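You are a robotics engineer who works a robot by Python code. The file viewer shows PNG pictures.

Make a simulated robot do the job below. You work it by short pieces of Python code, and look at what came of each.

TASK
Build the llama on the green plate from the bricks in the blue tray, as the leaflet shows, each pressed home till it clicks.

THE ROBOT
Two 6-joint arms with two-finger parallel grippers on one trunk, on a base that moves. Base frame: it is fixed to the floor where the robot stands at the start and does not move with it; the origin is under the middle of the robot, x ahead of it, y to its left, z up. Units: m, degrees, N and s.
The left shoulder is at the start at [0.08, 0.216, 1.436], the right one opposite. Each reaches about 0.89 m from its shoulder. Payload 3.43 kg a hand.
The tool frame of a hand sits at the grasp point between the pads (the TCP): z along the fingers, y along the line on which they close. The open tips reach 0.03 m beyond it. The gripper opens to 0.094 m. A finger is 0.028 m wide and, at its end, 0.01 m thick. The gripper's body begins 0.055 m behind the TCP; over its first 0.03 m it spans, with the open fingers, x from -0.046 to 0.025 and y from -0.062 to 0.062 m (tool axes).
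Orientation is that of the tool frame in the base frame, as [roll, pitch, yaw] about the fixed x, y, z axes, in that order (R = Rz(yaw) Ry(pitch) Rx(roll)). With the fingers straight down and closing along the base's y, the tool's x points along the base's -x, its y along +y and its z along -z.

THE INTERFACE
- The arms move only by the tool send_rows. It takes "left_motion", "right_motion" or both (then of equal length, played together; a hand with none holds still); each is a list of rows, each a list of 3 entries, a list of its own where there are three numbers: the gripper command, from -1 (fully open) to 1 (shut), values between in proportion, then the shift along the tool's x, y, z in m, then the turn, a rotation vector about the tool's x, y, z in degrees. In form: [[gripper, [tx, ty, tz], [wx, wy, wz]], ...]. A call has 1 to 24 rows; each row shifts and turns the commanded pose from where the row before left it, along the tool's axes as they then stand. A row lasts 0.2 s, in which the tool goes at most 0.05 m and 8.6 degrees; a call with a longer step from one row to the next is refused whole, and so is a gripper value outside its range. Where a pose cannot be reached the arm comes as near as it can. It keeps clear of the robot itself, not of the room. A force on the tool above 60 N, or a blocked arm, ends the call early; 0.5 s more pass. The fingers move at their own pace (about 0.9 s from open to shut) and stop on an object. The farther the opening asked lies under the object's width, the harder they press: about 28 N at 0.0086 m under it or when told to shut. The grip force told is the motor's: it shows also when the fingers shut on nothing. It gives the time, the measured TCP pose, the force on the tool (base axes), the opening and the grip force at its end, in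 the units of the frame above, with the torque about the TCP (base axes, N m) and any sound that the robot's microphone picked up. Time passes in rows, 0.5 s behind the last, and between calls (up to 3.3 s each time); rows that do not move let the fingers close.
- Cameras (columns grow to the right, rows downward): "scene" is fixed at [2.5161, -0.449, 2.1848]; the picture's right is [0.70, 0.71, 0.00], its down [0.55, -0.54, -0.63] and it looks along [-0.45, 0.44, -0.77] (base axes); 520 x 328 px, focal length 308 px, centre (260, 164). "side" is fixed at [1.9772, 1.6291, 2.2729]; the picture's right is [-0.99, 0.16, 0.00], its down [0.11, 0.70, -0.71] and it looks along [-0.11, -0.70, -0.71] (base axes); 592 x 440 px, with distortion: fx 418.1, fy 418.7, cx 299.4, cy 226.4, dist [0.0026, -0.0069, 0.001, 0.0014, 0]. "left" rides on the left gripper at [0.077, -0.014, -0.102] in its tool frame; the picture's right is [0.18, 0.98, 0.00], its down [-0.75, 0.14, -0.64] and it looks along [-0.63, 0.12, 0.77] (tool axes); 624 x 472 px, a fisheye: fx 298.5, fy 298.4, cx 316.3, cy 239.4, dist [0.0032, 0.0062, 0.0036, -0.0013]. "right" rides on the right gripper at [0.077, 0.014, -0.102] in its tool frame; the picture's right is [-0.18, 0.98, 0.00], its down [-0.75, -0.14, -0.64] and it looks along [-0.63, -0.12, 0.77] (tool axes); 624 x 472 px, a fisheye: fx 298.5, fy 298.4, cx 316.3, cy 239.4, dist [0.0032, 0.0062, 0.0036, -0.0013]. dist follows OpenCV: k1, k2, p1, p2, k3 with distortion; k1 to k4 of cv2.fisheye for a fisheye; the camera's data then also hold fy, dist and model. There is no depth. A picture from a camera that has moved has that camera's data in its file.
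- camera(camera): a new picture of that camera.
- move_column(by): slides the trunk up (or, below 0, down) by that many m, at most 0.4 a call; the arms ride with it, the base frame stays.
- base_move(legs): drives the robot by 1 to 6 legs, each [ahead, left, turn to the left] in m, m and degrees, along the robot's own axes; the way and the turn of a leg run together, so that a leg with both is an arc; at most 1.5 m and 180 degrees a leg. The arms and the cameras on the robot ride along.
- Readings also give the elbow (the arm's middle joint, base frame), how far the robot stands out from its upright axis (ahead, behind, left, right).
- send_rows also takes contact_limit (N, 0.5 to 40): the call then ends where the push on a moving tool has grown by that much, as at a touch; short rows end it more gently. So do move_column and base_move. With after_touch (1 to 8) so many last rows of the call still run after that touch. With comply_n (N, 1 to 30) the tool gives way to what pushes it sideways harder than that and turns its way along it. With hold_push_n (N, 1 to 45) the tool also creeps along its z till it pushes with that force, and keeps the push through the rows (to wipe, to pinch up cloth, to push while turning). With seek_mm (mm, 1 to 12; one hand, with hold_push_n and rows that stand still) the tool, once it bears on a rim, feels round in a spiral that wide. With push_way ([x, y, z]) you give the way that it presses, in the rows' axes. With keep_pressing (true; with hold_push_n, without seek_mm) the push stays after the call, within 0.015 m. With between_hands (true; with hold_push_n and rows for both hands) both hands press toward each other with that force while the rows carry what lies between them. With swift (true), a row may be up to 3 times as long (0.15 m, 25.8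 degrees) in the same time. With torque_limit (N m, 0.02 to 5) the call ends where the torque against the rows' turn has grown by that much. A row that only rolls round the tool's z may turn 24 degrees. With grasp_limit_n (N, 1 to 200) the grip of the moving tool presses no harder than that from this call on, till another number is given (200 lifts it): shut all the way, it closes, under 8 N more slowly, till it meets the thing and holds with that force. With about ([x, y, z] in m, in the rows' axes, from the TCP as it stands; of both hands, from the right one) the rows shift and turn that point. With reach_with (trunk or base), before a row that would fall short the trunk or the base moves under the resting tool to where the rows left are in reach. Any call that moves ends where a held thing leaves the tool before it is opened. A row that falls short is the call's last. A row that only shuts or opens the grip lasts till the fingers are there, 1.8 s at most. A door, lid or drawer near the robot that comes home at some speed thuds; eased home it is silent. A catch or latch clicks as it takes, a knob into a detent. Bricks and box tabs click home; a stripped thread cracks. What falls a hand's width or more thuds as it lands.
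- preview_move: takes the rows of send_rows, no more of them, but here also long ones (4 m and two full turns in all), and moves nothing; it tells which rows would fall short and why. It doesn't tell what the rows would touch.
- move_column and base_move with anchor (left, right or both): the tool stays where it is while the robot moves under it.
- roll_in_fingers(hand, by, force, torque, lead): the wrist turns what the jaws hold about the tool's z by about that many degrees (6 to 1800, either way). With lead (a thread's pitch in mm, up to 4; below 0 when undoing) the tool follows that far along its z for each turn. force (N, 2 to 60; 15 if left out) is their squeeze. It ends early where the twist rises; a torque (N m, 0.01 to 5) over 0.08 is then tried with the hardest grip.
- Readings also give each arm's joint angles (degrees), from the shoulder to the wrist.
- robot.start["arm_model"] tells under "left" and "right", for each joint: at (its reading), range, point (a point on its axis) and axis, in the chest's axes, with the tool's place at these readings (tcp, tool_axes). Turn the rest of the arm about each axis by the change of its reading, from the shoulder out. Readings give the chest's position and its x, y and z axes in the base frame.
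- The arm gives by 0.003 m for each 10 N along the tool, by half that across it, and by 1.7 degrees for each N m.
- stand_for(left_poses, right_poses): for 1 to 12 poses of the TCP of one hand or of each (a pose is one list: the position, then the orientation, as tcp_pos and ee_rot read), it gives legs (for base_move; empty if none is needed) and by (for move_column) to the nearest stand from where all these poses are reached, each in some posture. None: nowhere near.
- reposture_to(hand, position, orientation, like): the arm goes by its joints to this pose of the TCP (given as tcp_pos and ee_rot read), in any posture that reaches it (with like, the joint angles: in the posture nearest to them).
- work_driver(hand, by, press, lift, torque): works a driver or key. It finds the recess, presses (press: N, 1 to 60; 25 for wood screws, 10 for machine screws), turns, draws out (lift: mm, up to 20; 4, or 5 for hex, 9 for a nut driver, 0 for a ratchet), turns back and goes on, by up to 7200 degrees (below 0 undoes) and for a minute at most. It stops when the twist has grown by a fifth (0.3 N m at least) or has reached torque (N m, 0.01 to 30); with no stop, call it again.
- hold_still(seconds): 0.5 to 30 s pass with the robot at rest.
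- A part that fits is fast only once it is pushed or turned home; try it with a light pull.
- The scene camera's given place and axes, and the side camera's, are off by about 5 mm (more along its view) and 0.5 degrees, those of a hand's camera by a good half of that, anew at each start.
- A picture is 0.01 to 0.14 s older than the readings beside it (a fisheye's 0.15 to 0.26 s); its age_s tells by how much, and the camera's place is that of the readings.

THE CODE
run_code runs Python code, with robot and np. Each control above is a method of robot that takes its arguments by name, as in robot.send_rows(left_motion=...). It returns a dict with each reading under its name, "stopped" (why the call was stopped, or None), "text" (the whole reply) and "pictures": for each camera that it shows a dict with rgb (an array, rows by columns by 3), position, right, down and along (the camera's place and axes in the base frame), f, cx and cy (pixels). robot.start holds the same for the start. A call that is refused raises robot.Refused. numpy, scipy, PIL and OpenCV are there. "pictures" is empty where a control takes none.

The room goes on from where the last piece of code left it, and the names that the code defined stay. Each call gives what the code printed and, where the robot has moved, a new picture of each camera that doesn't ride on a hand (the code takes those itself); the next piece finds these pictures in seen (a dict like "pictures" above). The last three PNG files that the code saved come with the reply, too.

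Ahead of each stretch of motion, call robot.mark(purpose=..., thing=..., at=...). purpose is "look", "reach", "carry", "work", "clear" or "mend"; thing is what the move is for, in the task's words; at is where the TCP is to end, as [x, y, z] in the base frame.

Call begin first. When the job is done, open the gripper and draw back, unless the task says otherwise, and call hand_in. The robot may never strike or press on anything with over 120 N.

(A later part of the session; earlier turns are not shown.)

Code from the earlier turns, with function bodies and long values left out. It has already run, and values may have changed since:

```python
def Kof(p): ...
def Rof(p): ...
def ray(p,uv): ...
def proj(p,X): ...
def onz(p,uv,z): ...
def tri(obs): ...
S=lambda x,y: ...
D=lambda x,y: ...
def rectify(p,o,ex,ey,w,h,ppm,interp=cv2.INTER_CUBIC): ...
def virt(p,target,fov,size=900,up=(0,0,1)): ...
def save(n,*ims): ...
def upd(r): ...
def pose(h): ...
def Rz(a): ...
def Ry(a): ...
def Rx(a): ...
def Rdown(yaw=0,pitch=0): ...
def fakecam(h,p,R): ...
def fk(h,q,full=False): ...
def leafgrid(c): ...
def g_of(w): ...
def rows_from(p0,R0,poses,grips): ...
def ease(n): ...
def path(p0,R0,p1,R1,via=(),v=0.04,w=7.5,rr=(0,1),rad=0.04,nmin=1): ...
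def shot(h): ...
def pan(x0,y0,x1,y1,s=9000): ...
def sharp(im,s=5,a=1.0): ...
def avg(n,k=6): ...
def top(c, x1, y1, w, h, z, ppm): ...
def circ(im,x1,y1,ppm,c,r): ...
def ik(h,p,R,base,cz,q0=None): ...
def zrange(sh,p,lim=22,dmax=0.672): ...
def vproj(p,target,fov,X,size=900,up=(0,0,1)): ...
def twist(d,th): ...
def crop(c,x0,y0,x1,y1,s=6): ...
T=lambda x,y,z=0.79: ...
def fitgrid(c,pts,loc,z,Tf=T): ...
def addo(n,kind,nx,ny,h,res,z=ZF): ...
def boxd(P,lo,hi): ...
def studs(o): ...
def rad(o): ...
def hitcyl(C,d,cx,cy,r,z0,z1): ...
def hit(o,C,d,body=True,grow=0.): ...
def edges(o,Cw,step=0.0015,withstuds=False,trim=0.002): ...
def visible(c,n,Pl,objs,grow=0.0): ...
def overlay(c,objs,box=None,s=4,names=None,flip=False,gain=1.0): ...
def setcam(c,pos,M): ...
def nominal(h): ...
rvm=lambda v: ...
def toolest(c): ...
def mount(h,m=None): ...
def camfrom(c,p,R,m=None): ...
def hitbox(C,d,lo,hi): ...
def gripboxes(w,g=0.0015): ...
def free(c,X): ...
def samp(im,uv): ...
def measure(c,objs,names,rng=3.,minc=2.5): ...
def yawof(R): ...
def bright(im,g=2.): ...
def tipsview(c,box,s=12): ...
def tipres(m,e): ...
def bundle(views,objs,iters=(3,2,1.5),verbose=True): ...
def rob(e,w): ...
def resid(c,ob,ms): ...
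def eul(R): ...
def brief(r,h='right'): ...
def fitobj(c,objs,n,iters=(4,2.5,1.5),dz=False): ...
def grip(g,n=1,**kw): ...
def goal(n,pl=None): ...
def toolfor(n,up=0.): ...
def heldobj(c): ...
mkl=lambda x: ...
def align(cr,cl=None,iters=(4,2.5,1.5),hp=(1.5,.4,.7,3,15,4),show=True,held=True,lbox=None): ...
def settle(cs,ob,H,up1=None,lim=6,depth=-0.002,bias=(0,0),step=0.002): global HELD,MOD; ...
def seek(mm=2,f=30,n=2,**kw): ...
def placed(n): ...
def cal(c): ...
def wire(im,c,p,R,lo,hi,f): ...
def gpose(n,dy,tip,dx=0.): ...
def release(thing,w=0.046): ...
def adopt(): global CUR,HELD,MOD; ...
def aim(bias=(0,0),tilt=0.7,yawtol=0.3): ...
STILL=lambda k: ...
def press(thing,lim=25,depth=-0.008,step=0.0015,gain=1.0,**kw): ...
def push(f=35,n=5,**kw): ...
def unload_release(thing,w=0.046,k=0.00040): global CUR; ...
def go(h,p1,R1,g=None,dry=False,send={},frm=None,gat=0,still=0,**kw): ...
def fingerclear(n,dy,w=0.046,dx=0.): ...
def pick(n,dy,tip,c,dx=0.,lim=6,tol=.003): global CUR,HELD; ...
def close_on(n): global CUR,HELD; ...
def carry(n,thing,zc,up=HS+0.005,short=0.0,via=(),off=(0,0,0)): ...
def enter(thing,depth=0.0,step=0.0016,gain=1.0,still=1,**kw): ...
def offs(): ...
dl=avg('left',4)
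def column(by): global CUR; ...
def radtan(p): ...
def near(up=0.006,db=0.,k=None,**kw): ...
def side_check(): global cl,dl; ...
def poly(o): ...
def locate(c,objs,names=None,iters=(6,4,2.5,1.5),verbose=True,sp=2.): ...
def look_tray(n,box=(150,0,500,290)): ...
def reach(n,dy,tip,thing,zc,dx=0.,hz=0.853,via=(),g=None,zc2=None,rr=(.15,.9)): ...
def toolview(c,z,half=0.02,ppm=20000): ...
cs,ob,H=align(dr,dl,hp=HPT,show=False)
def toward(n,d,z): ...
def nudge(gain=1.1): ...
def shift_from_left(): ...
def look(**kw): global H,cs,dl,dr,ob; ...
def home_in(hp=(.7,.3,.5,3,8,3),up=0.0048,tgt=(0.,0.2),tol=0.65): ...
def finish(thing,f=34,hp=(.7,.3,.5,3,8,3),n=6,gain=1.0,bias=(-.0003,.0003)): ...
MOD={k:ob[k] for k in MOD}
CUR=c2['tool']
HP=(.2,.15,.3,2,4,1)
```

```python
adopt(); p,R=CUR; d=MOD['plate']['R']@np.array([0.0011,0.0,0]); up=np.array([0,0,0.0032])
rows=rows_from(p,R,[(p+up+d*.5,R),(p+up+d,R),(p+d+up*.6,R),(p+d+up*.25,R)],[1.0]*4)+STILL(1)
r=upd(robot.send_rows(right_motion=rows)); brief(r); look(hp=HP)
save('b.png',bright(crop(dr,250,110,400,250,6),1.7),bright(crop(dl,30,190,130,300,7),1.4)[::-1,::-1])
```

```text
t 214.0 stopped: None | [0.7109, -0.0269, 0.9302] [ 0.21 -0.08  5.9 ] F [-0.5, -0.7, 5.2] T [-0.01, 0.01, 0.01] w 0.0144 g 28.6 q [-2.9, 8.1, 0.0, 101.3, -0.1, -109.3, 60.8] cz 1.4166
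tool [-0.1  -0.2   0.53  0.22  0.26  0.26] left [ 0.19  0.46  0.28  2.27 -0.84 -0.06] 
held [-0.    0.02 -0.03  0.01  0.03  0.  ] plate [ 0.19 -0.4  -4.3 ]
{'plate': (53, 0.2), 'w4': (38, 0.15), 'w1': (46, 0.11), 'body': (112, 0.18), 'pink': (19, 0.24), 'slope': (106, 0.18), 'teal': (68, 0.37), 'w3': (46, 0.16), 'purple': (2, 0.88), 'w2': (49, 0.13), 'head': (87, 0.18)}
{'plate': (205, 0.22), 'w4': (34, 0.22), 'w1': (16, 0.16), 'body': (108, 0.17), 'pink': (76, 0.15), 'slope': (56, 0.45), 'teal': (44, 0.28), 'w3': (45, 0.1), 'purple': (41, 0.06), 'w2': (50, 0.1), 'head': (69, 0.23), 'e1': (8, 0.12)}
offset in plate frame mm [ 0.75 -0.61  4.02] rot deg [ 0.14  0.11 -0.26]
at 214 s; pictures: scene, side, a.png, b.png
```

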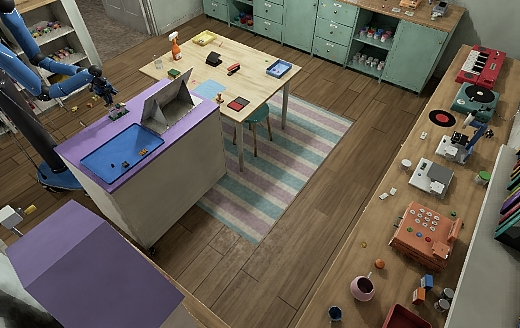

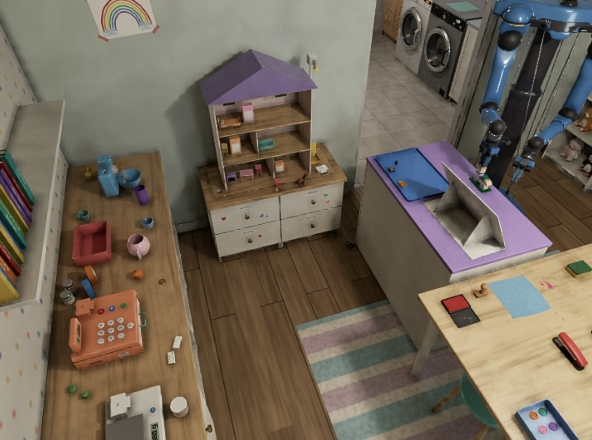

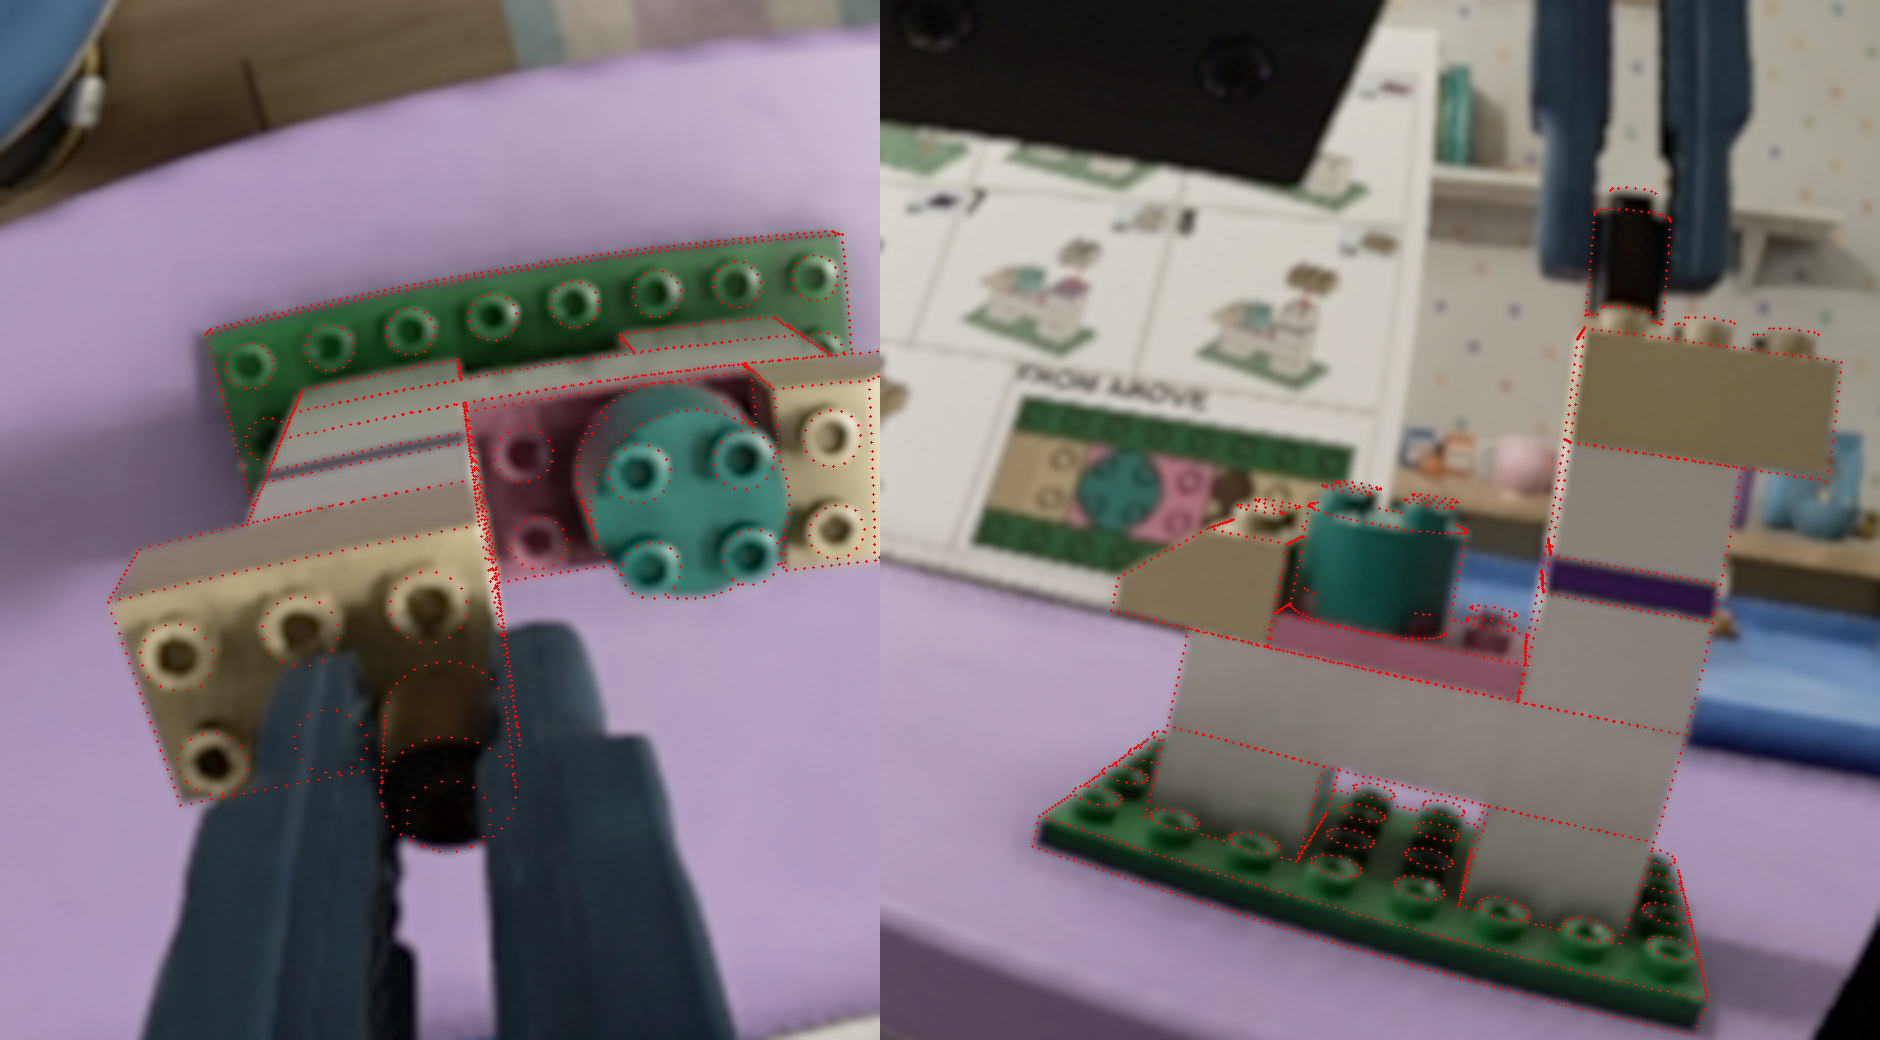

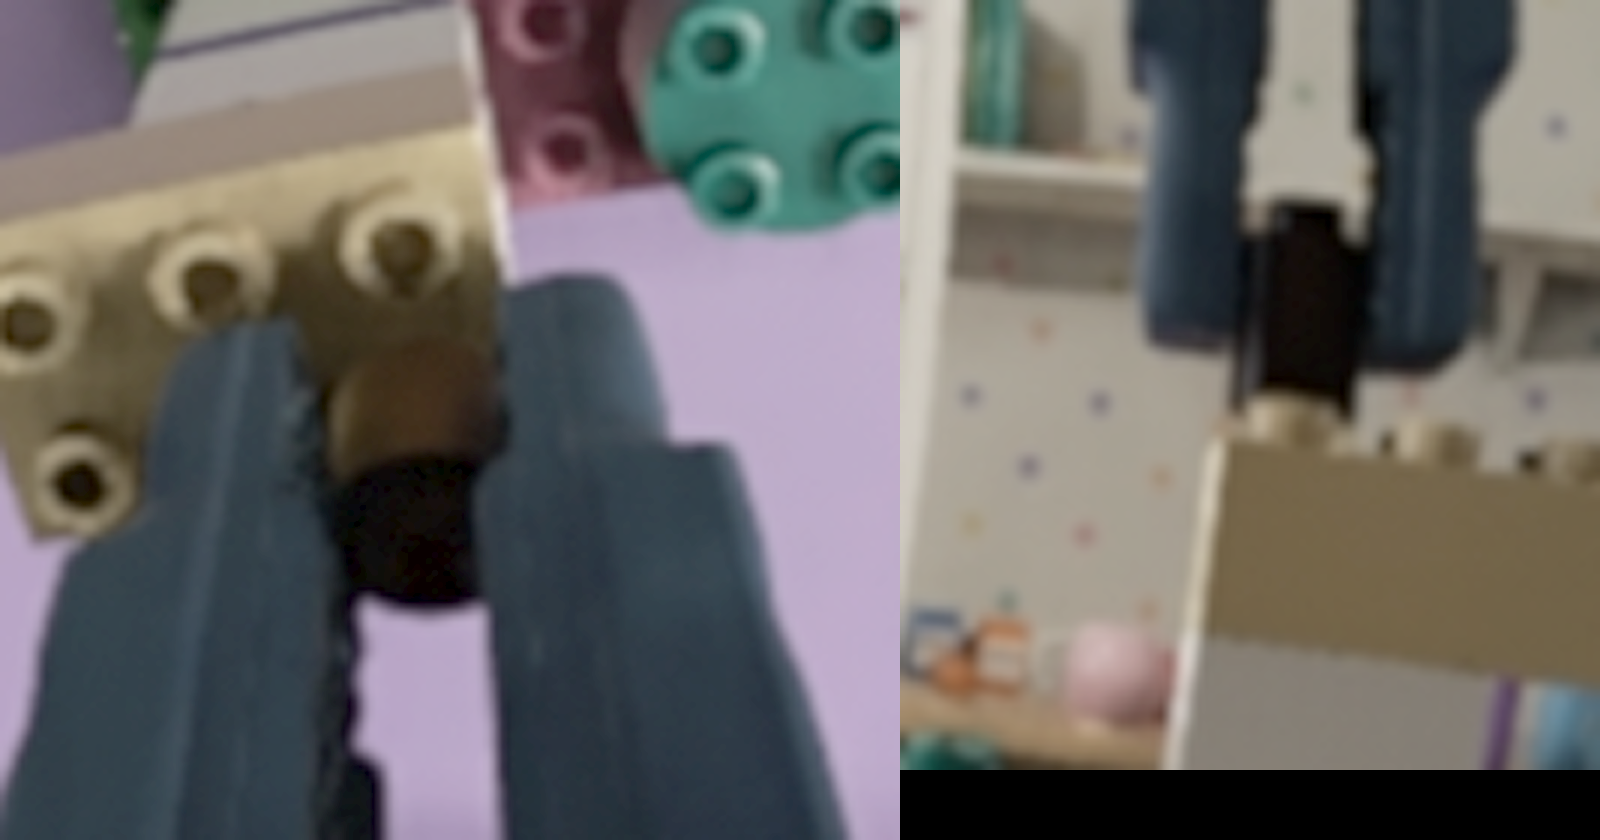

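```python
adopt(); p,R=CUR; d=MOD['plate']['R']@np.array([-0.0008,0.0006,0]); up=np.array([0,0,0.0008])
rows=rows_from(p,R,[(p+up+d*.4,R),(p+up+d*.8,R),(p+d+up*.5,R),(p+d-up*.3,R)],[1.0]*4)+STILL(1)
r=upd(robot.send_rows(right_motion=rows)); brief(r); look(hp=HP)
save('b.png',bright(crop(dr,250,110,400,250,6),1.7),bright(crop(dl,30,190,130,300,7),1.4)[::-1,::-1])
```

```text
t 215.1 stopped: None | [0.7116, -0.0252, 0.9293] [0.1  0.01 5.9 ] F [-1.1, -0.7, 5.8] T [-0.05, 0.02, 0.02] w 0.0144 g 27.9 q [-2.9, 8.2, 0.0, 101.2, 0.0, -109.4, 60.7] cz 1.4165
tool [-0.09 -0.25  0.88  0.79 -0.75  0.22] left [ 0.15  0.49  0.22  1.79 -0.91 -0.04] 
held [-0.01  0.02  0.02  0.01 -0.    0.  ] plate [0.35 0.22 0.73]
{'plate': (53, 0.25), 'w4': (38, 0.08), 'w1': (46, 0.1), 'body': (105, 0.16), 'pink': (19, 0.39), 'slope': (106, 0.15), 'teal': (68, 0.42), 'w3': (41, 0.2), 'purple': (2, 0.81), 'w2': (48, 0.07), 'head': (86, 0.12)}
{'plate': (205, 0.25), 'w4': (39, 0.37), 'w1': (20, 0.43), 'body': (117, 0.19), 'pink': (72, 0.14), 'slope': (56, 0.54), 'teal': (43, 0.39), 'w3': (45, 0.18), 'purple': (41, 0.11), 'w2': (50, 0.09), 'head': (68, 0.21), 'e1': (7, 0.18)}
offset in plate frame mm [ 0.75 -0.47  3.93] rot deg [ 0.03  0.07 -0.31]
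at 215 s; pictures: scene, side, a.png, b.png
```

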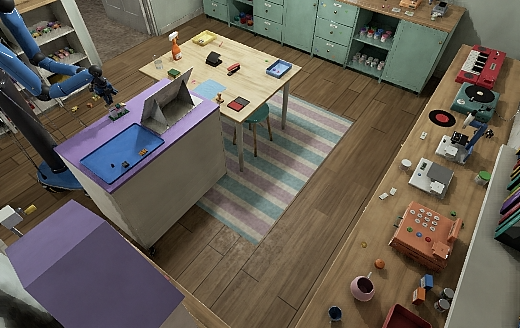

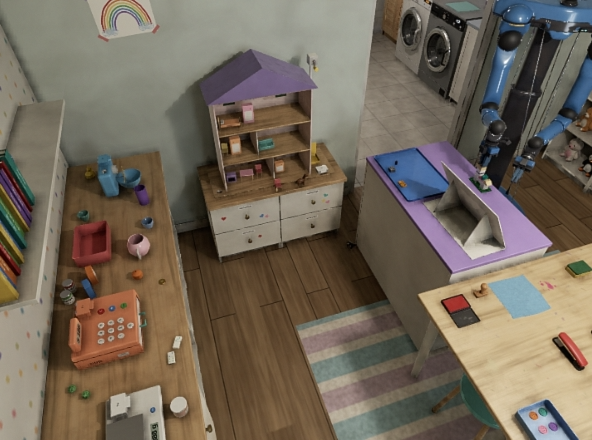

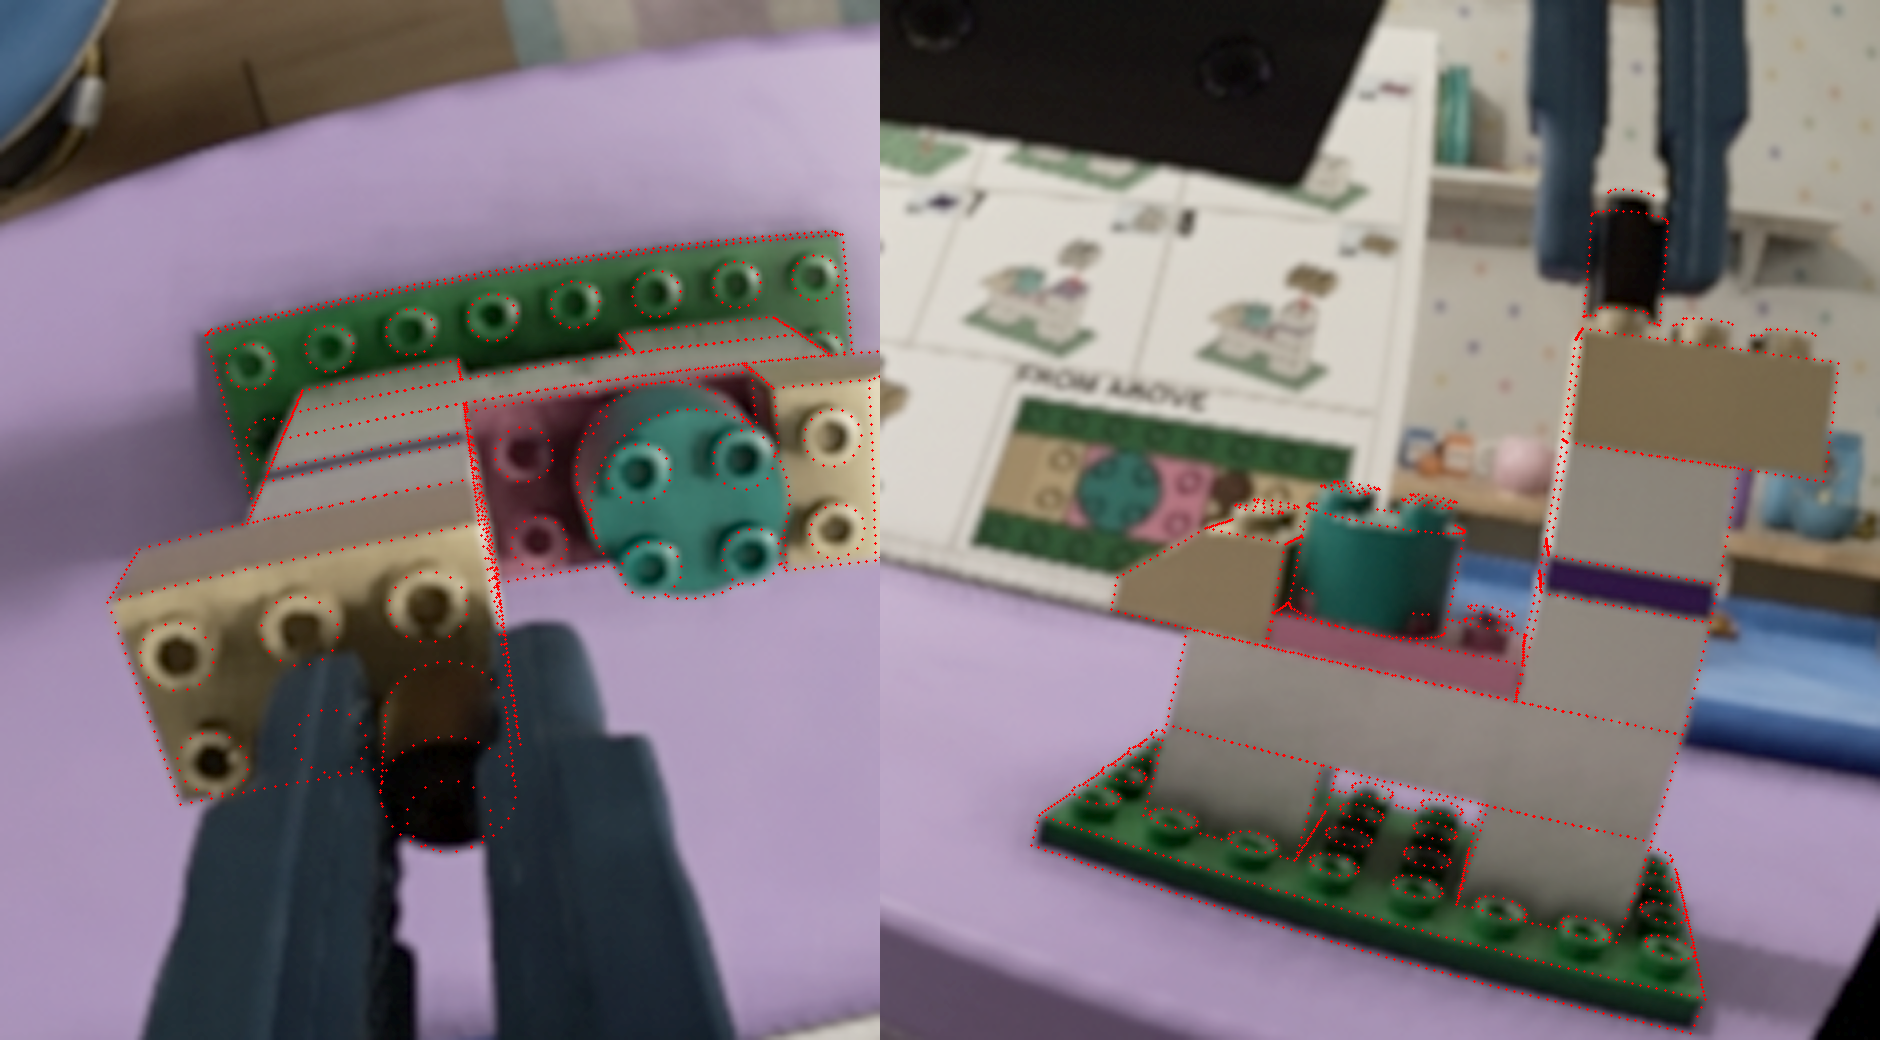

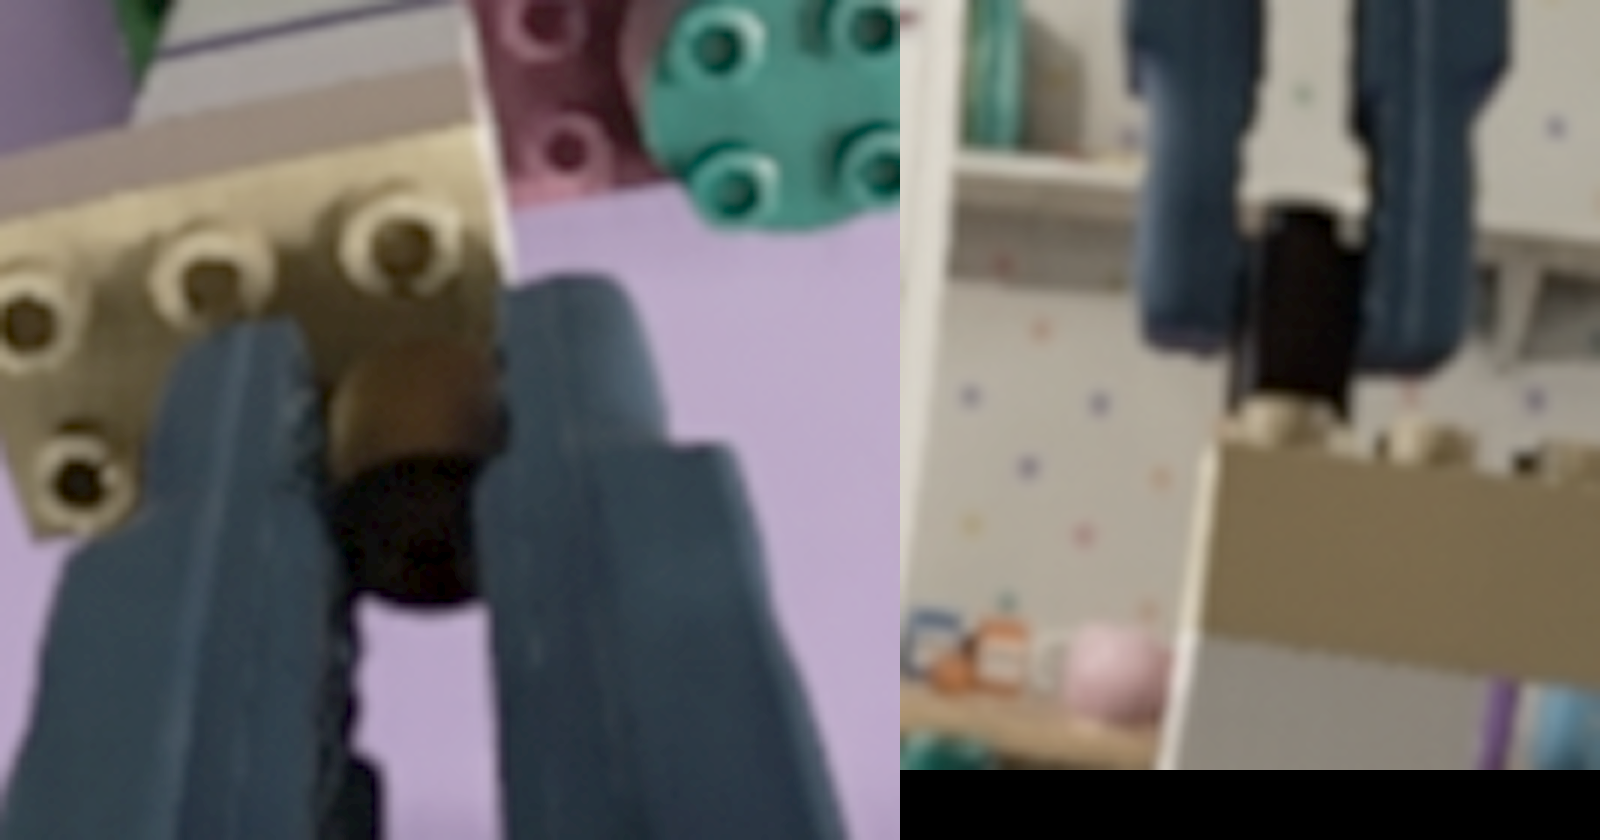

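```python
adopt(); p,R=CUR; d=MOD['plate']['R']@np.array([-0.0001,0.0002,0]); up=np.array([0,0,0.0028])
rows=rows_from(p,R,[(p+up+d,R),(p+up+d,R),(p+d+up*.5,R),(p+d,R)],[1.0]*4)+STILL(1)
r=upd(robot.send_rows(right_motion=rows)); brief(r); look(hp=HP)
save('b.png',bright(crop(dr,250,110,400,250,6),1.7),bright(crop(dl,30,190,130,300,7),1.4)[::-1,::-1])
```

```text
t 216.2 stopped: None | [0.7118, -0.0255, 0.9288] [ 0.11 -0.09  5.9 ] F [0.7, 0.3, 3.9] T [0.01, 0.0, 0.0] w 0.0144 g 28.1 q [-2.9, 8.3, 0.0, 100.9, -0.1, -109.1, 60.8] cz 1.4165
tool [-0.02 -0.22  0.44  0.58  0.01  0.1 ] left [ 0.02  0.48  0.19  1.6  -0.66  0.07] 
held [ 0.01 -0.04 -0.03 -0.02  0.01  0.  ] plate [ 0.24 -0.28  5.2 ]
{'plate': (53, 0.26), 'w4': (38, 0.15), 'w1': (42, 0.09), 'body': (110, 0.16), 'pink': (20, 0.33), 'slope': (106, 0.2), 'teal': (67, 0.27), 'w3': (47, 0.15), 'purple': (2, 1.2), 'w2': (46, 0.12), 'head': (84, 0.16)}
{'plate': (204, 0.25), 'w4': (35, 0.42), 'w1': (17, 0.23), 'body': (112, 0.18), 'pink': (79, 0.19), 'slope': (56, 0.32), 'teal': (43, 0.35), 'w3': (46, 0.1), 'purple': (41, 0.07), 'w2': (50, 0.1), 'head': (65, 0.27), 'e1': (8, 0.35)}
offset in plate frame mm [-0.24 -0.4   2.9 ] rot deg [ 0.1   0.04 -0.62]
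at 216 s; pictures: scene, side, a.png, b.png
```

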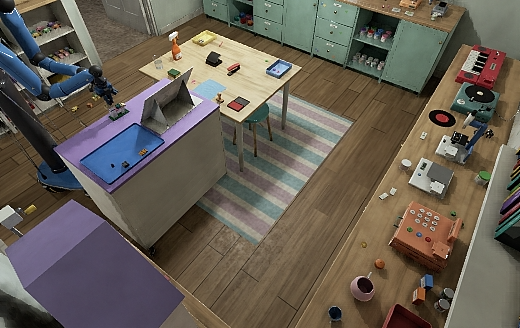

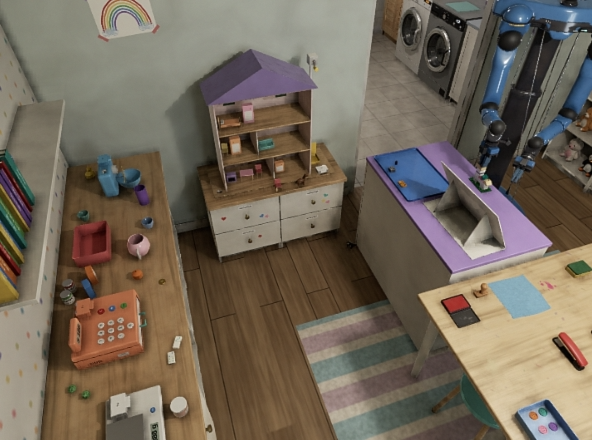

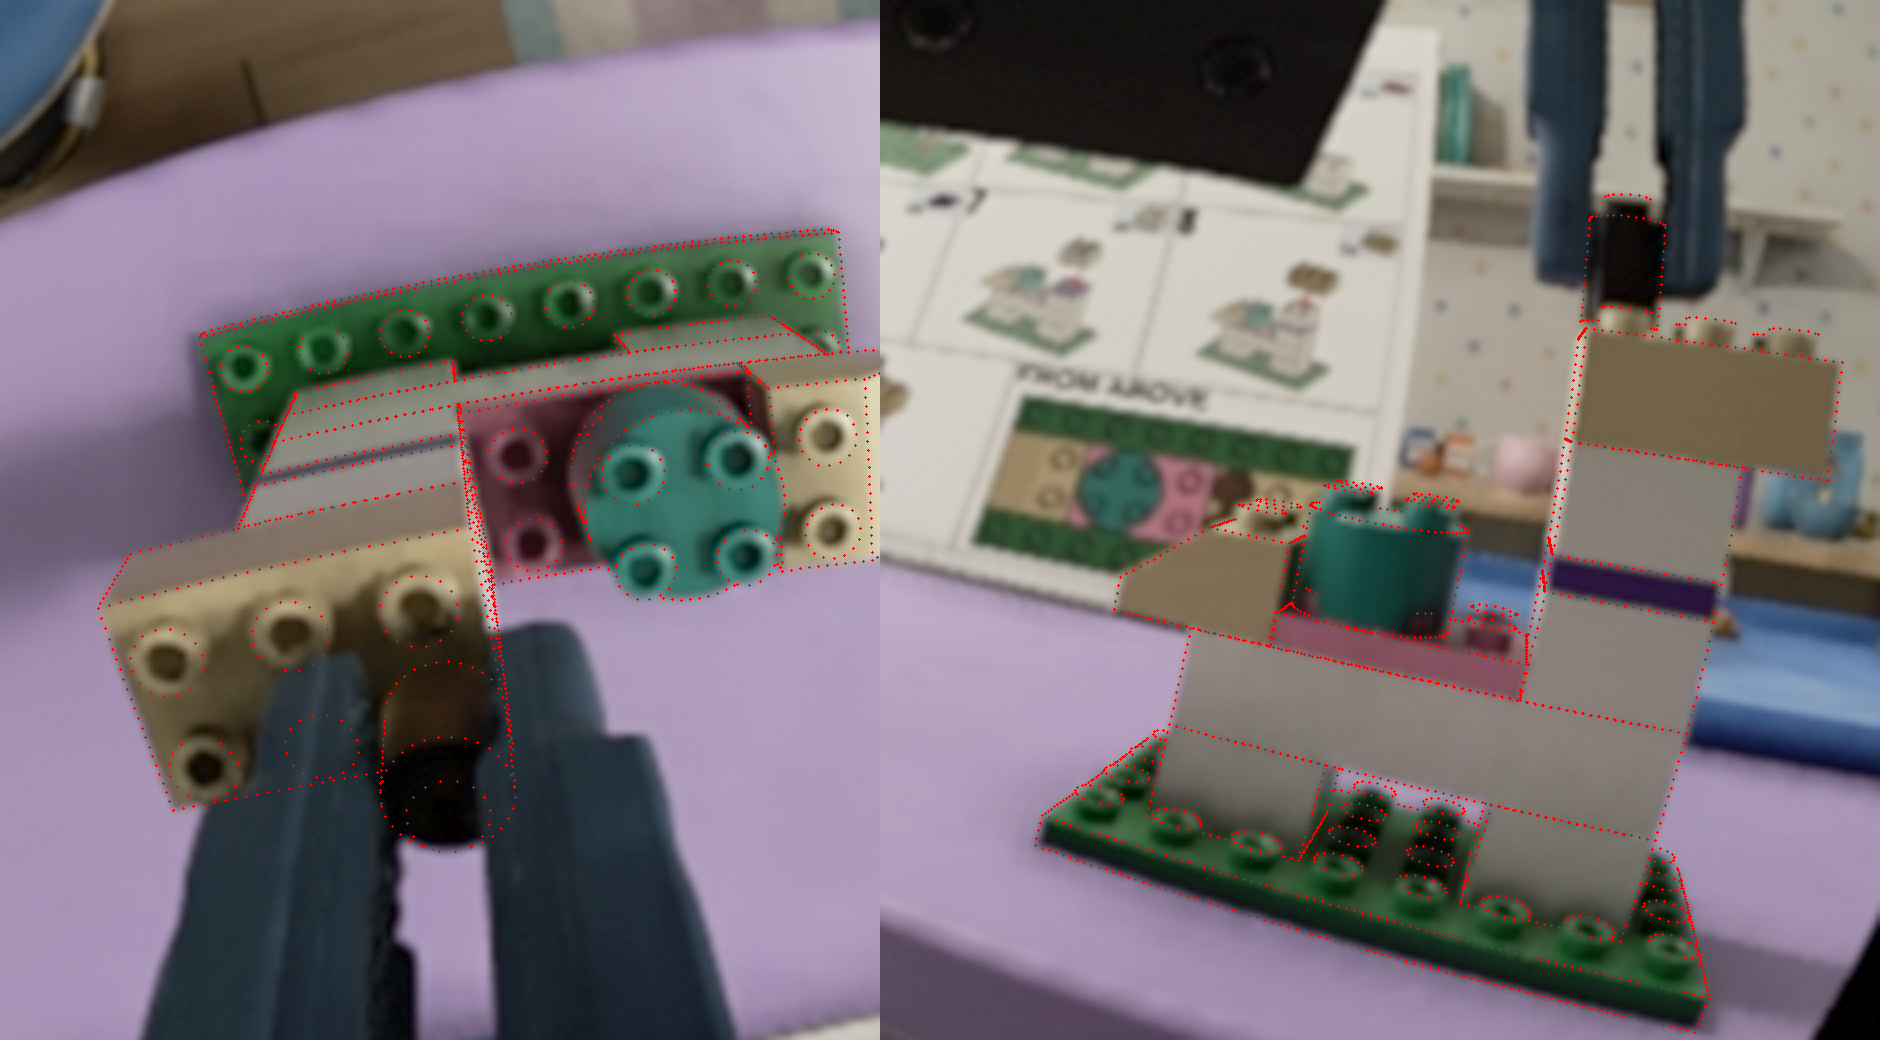

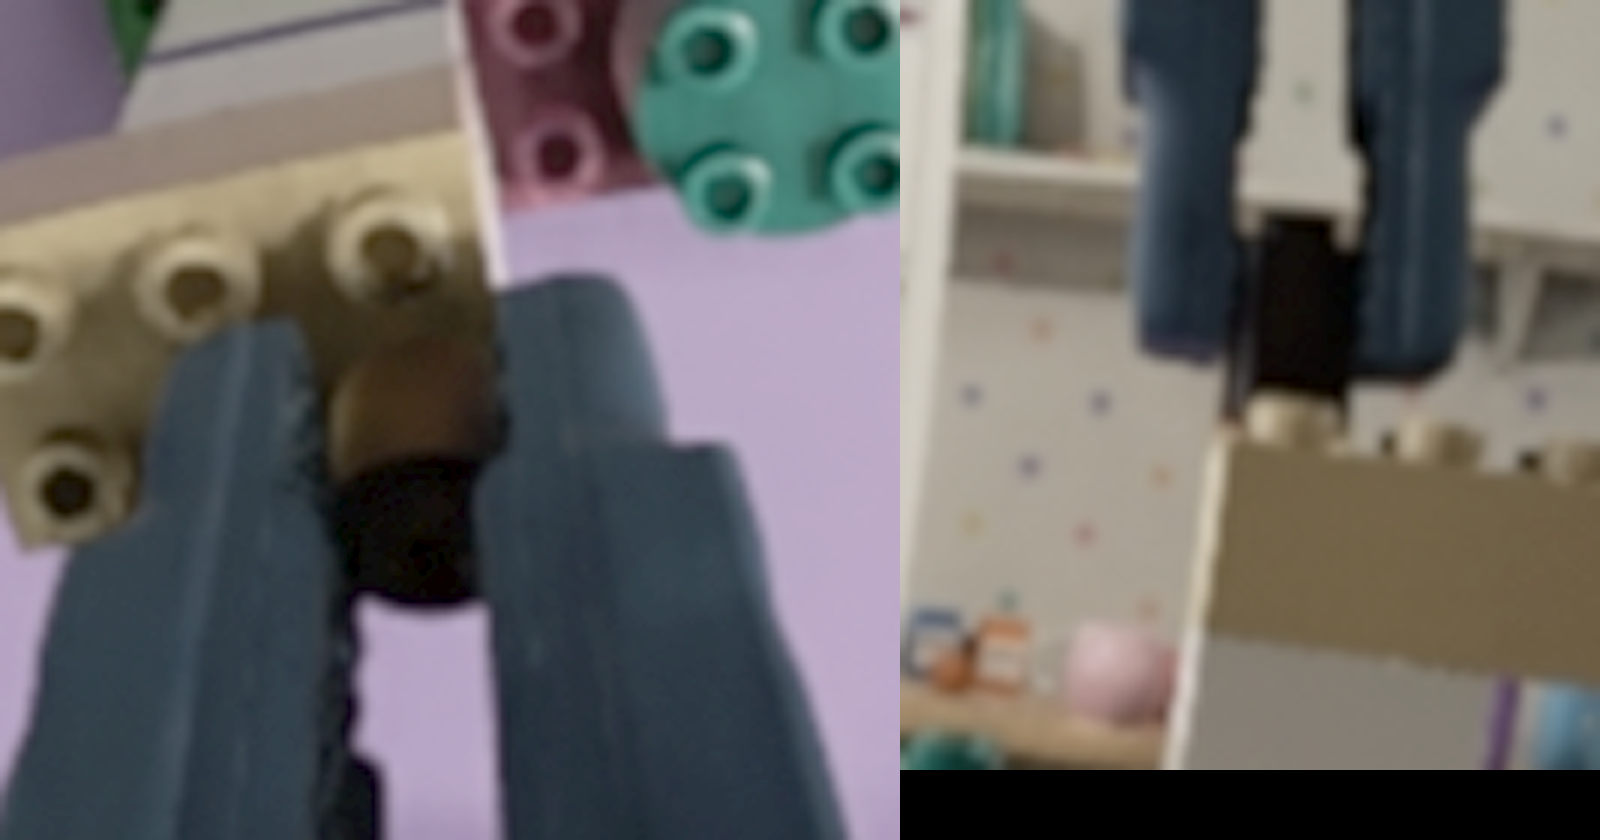

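```python
adopt(); r=push(22,5); look(hp=(.4,.2,.8,2,6,1))
save('b.png',bright(crop(dr,250,110,400,250,6),1.7),bright(crop(dl,30,190,130,300,7),1.4)[::-1,::-1])
```

```text
t 217.4 stopped: None | [0.7123, -0.0258, 0.9249] [ 0.24 -0.38  5.8 ] F [1.3, -2.0, 21.7] T [-0.11, -0.09, 0.01] w 0.0145 g 28.0 q [-3.0, 8.2, 0.0, 100.2, -0.3, -108.1, 60.8] cz 1.4165
   >> left_mean force: [0.03, -0.28, -0.05]
   >> right_mean force: [0.32, -1.38, 14.72]
   >> heard: click
tool [-0.02 -0.09  1.29  0.47  1.53  0.24] left [-0.04  0.25  0.4   2.2  -0.92 -0.27] 
held [-0.    0.01 -0.03  0.    0.01  0.  ] plate [ 0.66 -0.49 -1.29]
{'plate': (53, 0.27), 'w4': (38, 0.13), 'w1': (41, 0.12), 'body': (113, 0.16), 'pink': (19, 0.3), 'slope': (106, 0.21), 'teal': (71, 0.3), 'w3': (51, 0.17), 'purple': (2, 1.18), 'w2': (49, 0.09), 'head': (84, 0.18)}
{'plate': (205, 0.22), 'w4': (32, 0.23), 'w1': (17, 0.49), 'body': (110, 0.18), 'pink': (78, 0.16), 'slope': (56, 0.45), 'teal': (41, 0.37), 'w3': (47, 0.17), 'purple': (41, 0.1), 'w2': (50, 0.09), 'head': (68, 0.2), 'e1': (5, 0.07)}
offset in plate frame mm [-0.33 -0.28 -0.4 ] rot deg [ 0.35  0.21 -0.62]
at 217 s; pictures: scene, side, a.png, b.png
```

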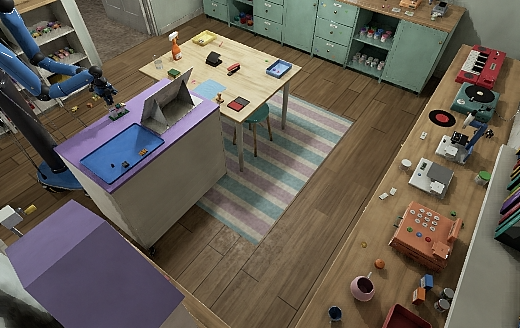

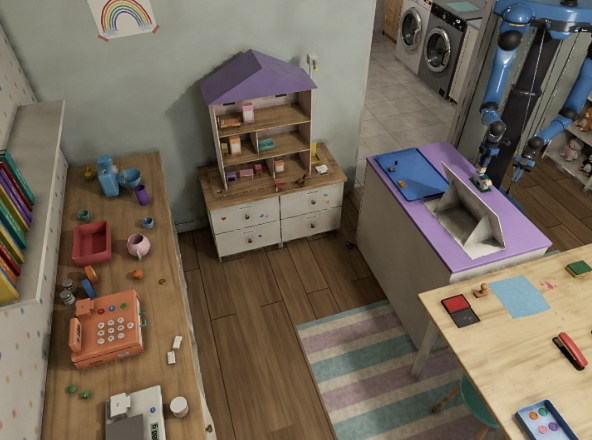

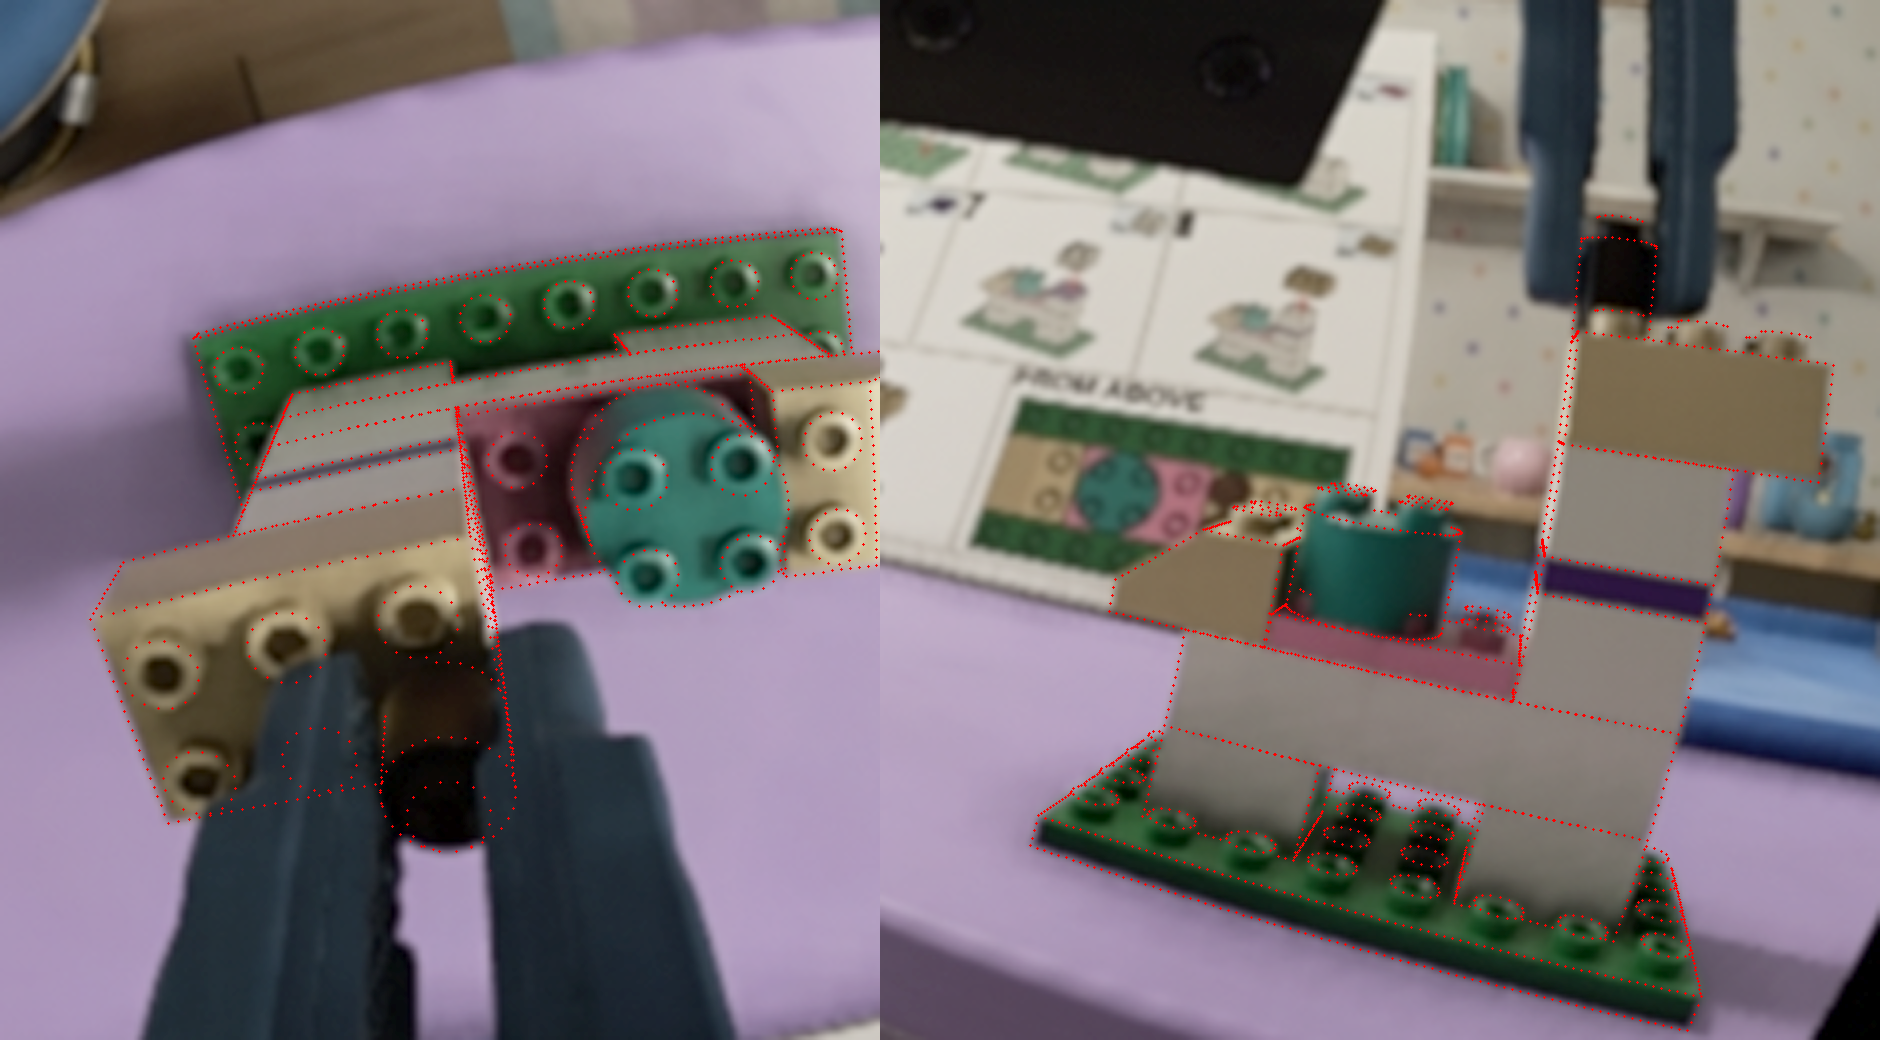

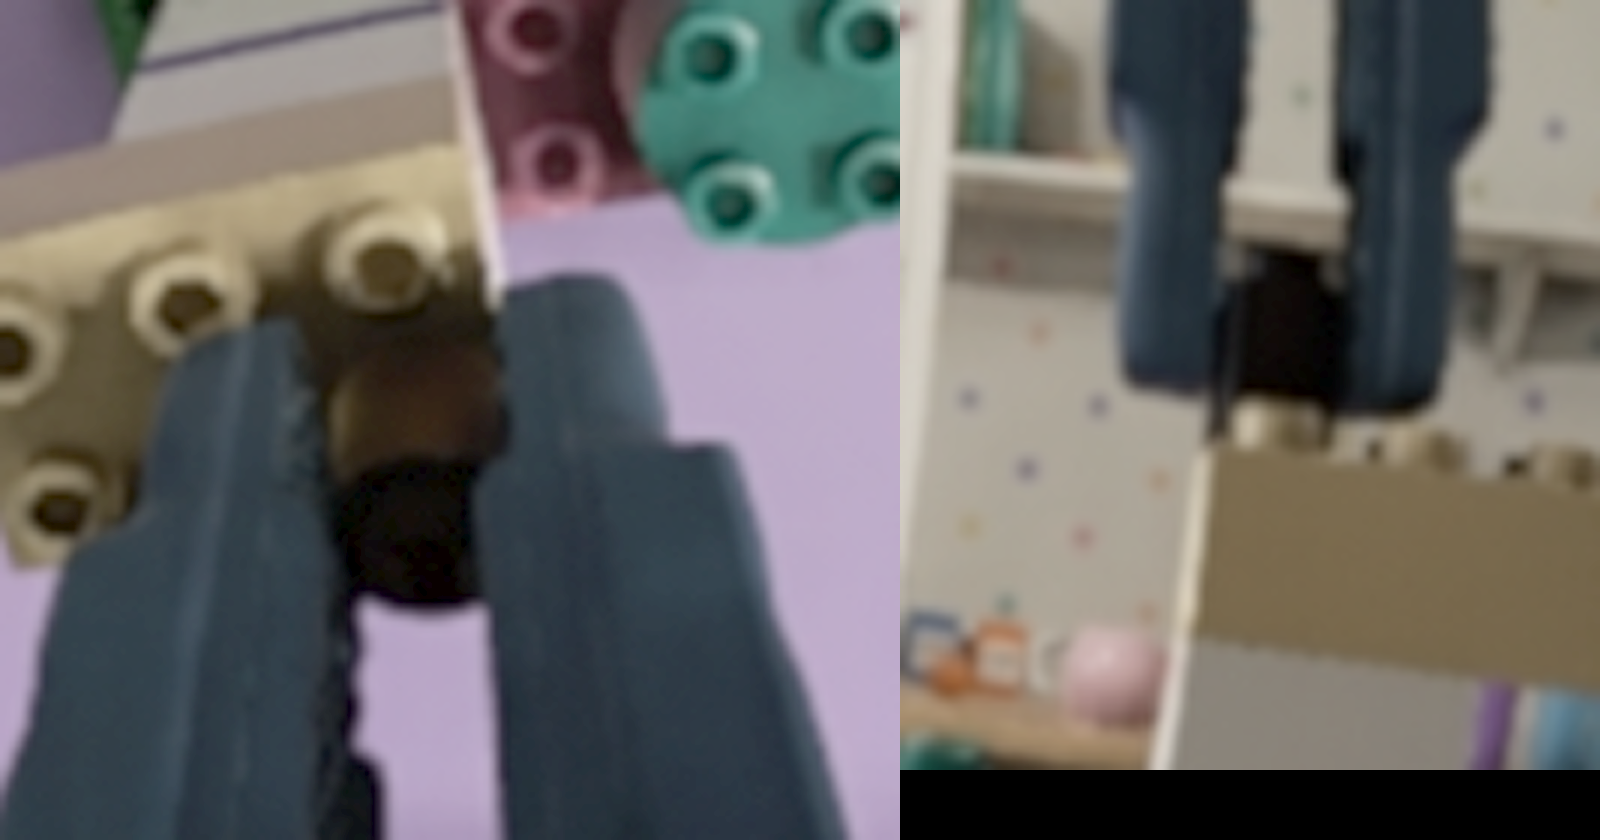

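```python
adopt(); HE1=dict(H); placed('e1')
unload_release('brown round 1x1 brick (first ear)',0.032)
r=reach('e2',6,0.007,'brown round 1x1 brick (second ear)',0.954,dx=-0.006,hz=0.882,zc2=0.896,via=[toward('e2',.07,0.955)])
column(-0.027)
c,o=look_tray('e2')
dl=avg('left',4); cl=locate(dl,MOD); save('b.png',bright(crop(dl,10,40,260,300,4),1.3)[::-1,::-1],overlay(cl,MOD,(10,40,260,300),4,flip=True,gain=1.3))
```

```text
t 218.1 stopped: None | [0.7126, -0.0258, 0.925] [ 0.12 -0.19  5.9 ] F [-0.1, 0.9, 4.4] T [0.0, -0.05, 0.04] w 0.0144 g 28.3 q [-2.8, 8.0, 0.0, 100.6, -0.1, -108.4, 60.7] cz 1.4163
t 218.8 stopped: None | [0.7128, -0.0256, 0.9257] [ 0.12 -0.19  5.9 ] F [1.0, -0.1, 0.1] T [0.02, 0.02, 0.0] w 0.0324 g 0.1 q [-2.9, 8.0, 0.0, 100.8, -0.1, -108.6, 60.7] cz 1.4165
t 222.1 stopped: None | [1.0956, -0.2579, 0.8831] [-0.11  0.09  5.5 ] F [0.7, 0.1, -0.4] T [0.04, -0.01, -0.01] w 0.0324 g 0.0 q [49.8, 36.2, 0.0, 50.0, 0.1, -86.3, 8.4] cz 1.4166
   >> left_mean force: [-0.05, 0.24, 0.09]
   >> right_mean force: [0.07, 0.05, -0.24]
t 223.1 stopped: None | [1.0952, -0.2589, 0.8569] [-0.11  0.09  5.5 ] F [0.7, -0.5, 0.0] T [0.0, 0.02, 0.0] w 0.0324 g 0.1 q [49.8, 36.1, 0.0, 50.2, 0.0, -86.4, 8.4] cz 1.3894
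locate [ 1.0951 -0.2576  0.8555] [-0.11  0.14  5.55] corr [ 0.49  0.92 -1.19 -0.29  0.16  0.28] n 148 med 0.145
fit e2 [ 1.1033 -0.2557  0.7835] 5.59 moved [ 0.01 -0.02  5.93 -0.  ] n 36 med 0.132
in tool mm [-8.6  1.2 71.9]
locate [0.5558 0.0619 0.8647] [ 32.59 -37.01  41.  ] corr [ 0.83  0.16  0.44  2.1  -0.38 -0.46] n 705 med 0.172
at 223 s; pictures: scene, side, a.png, b.png
```

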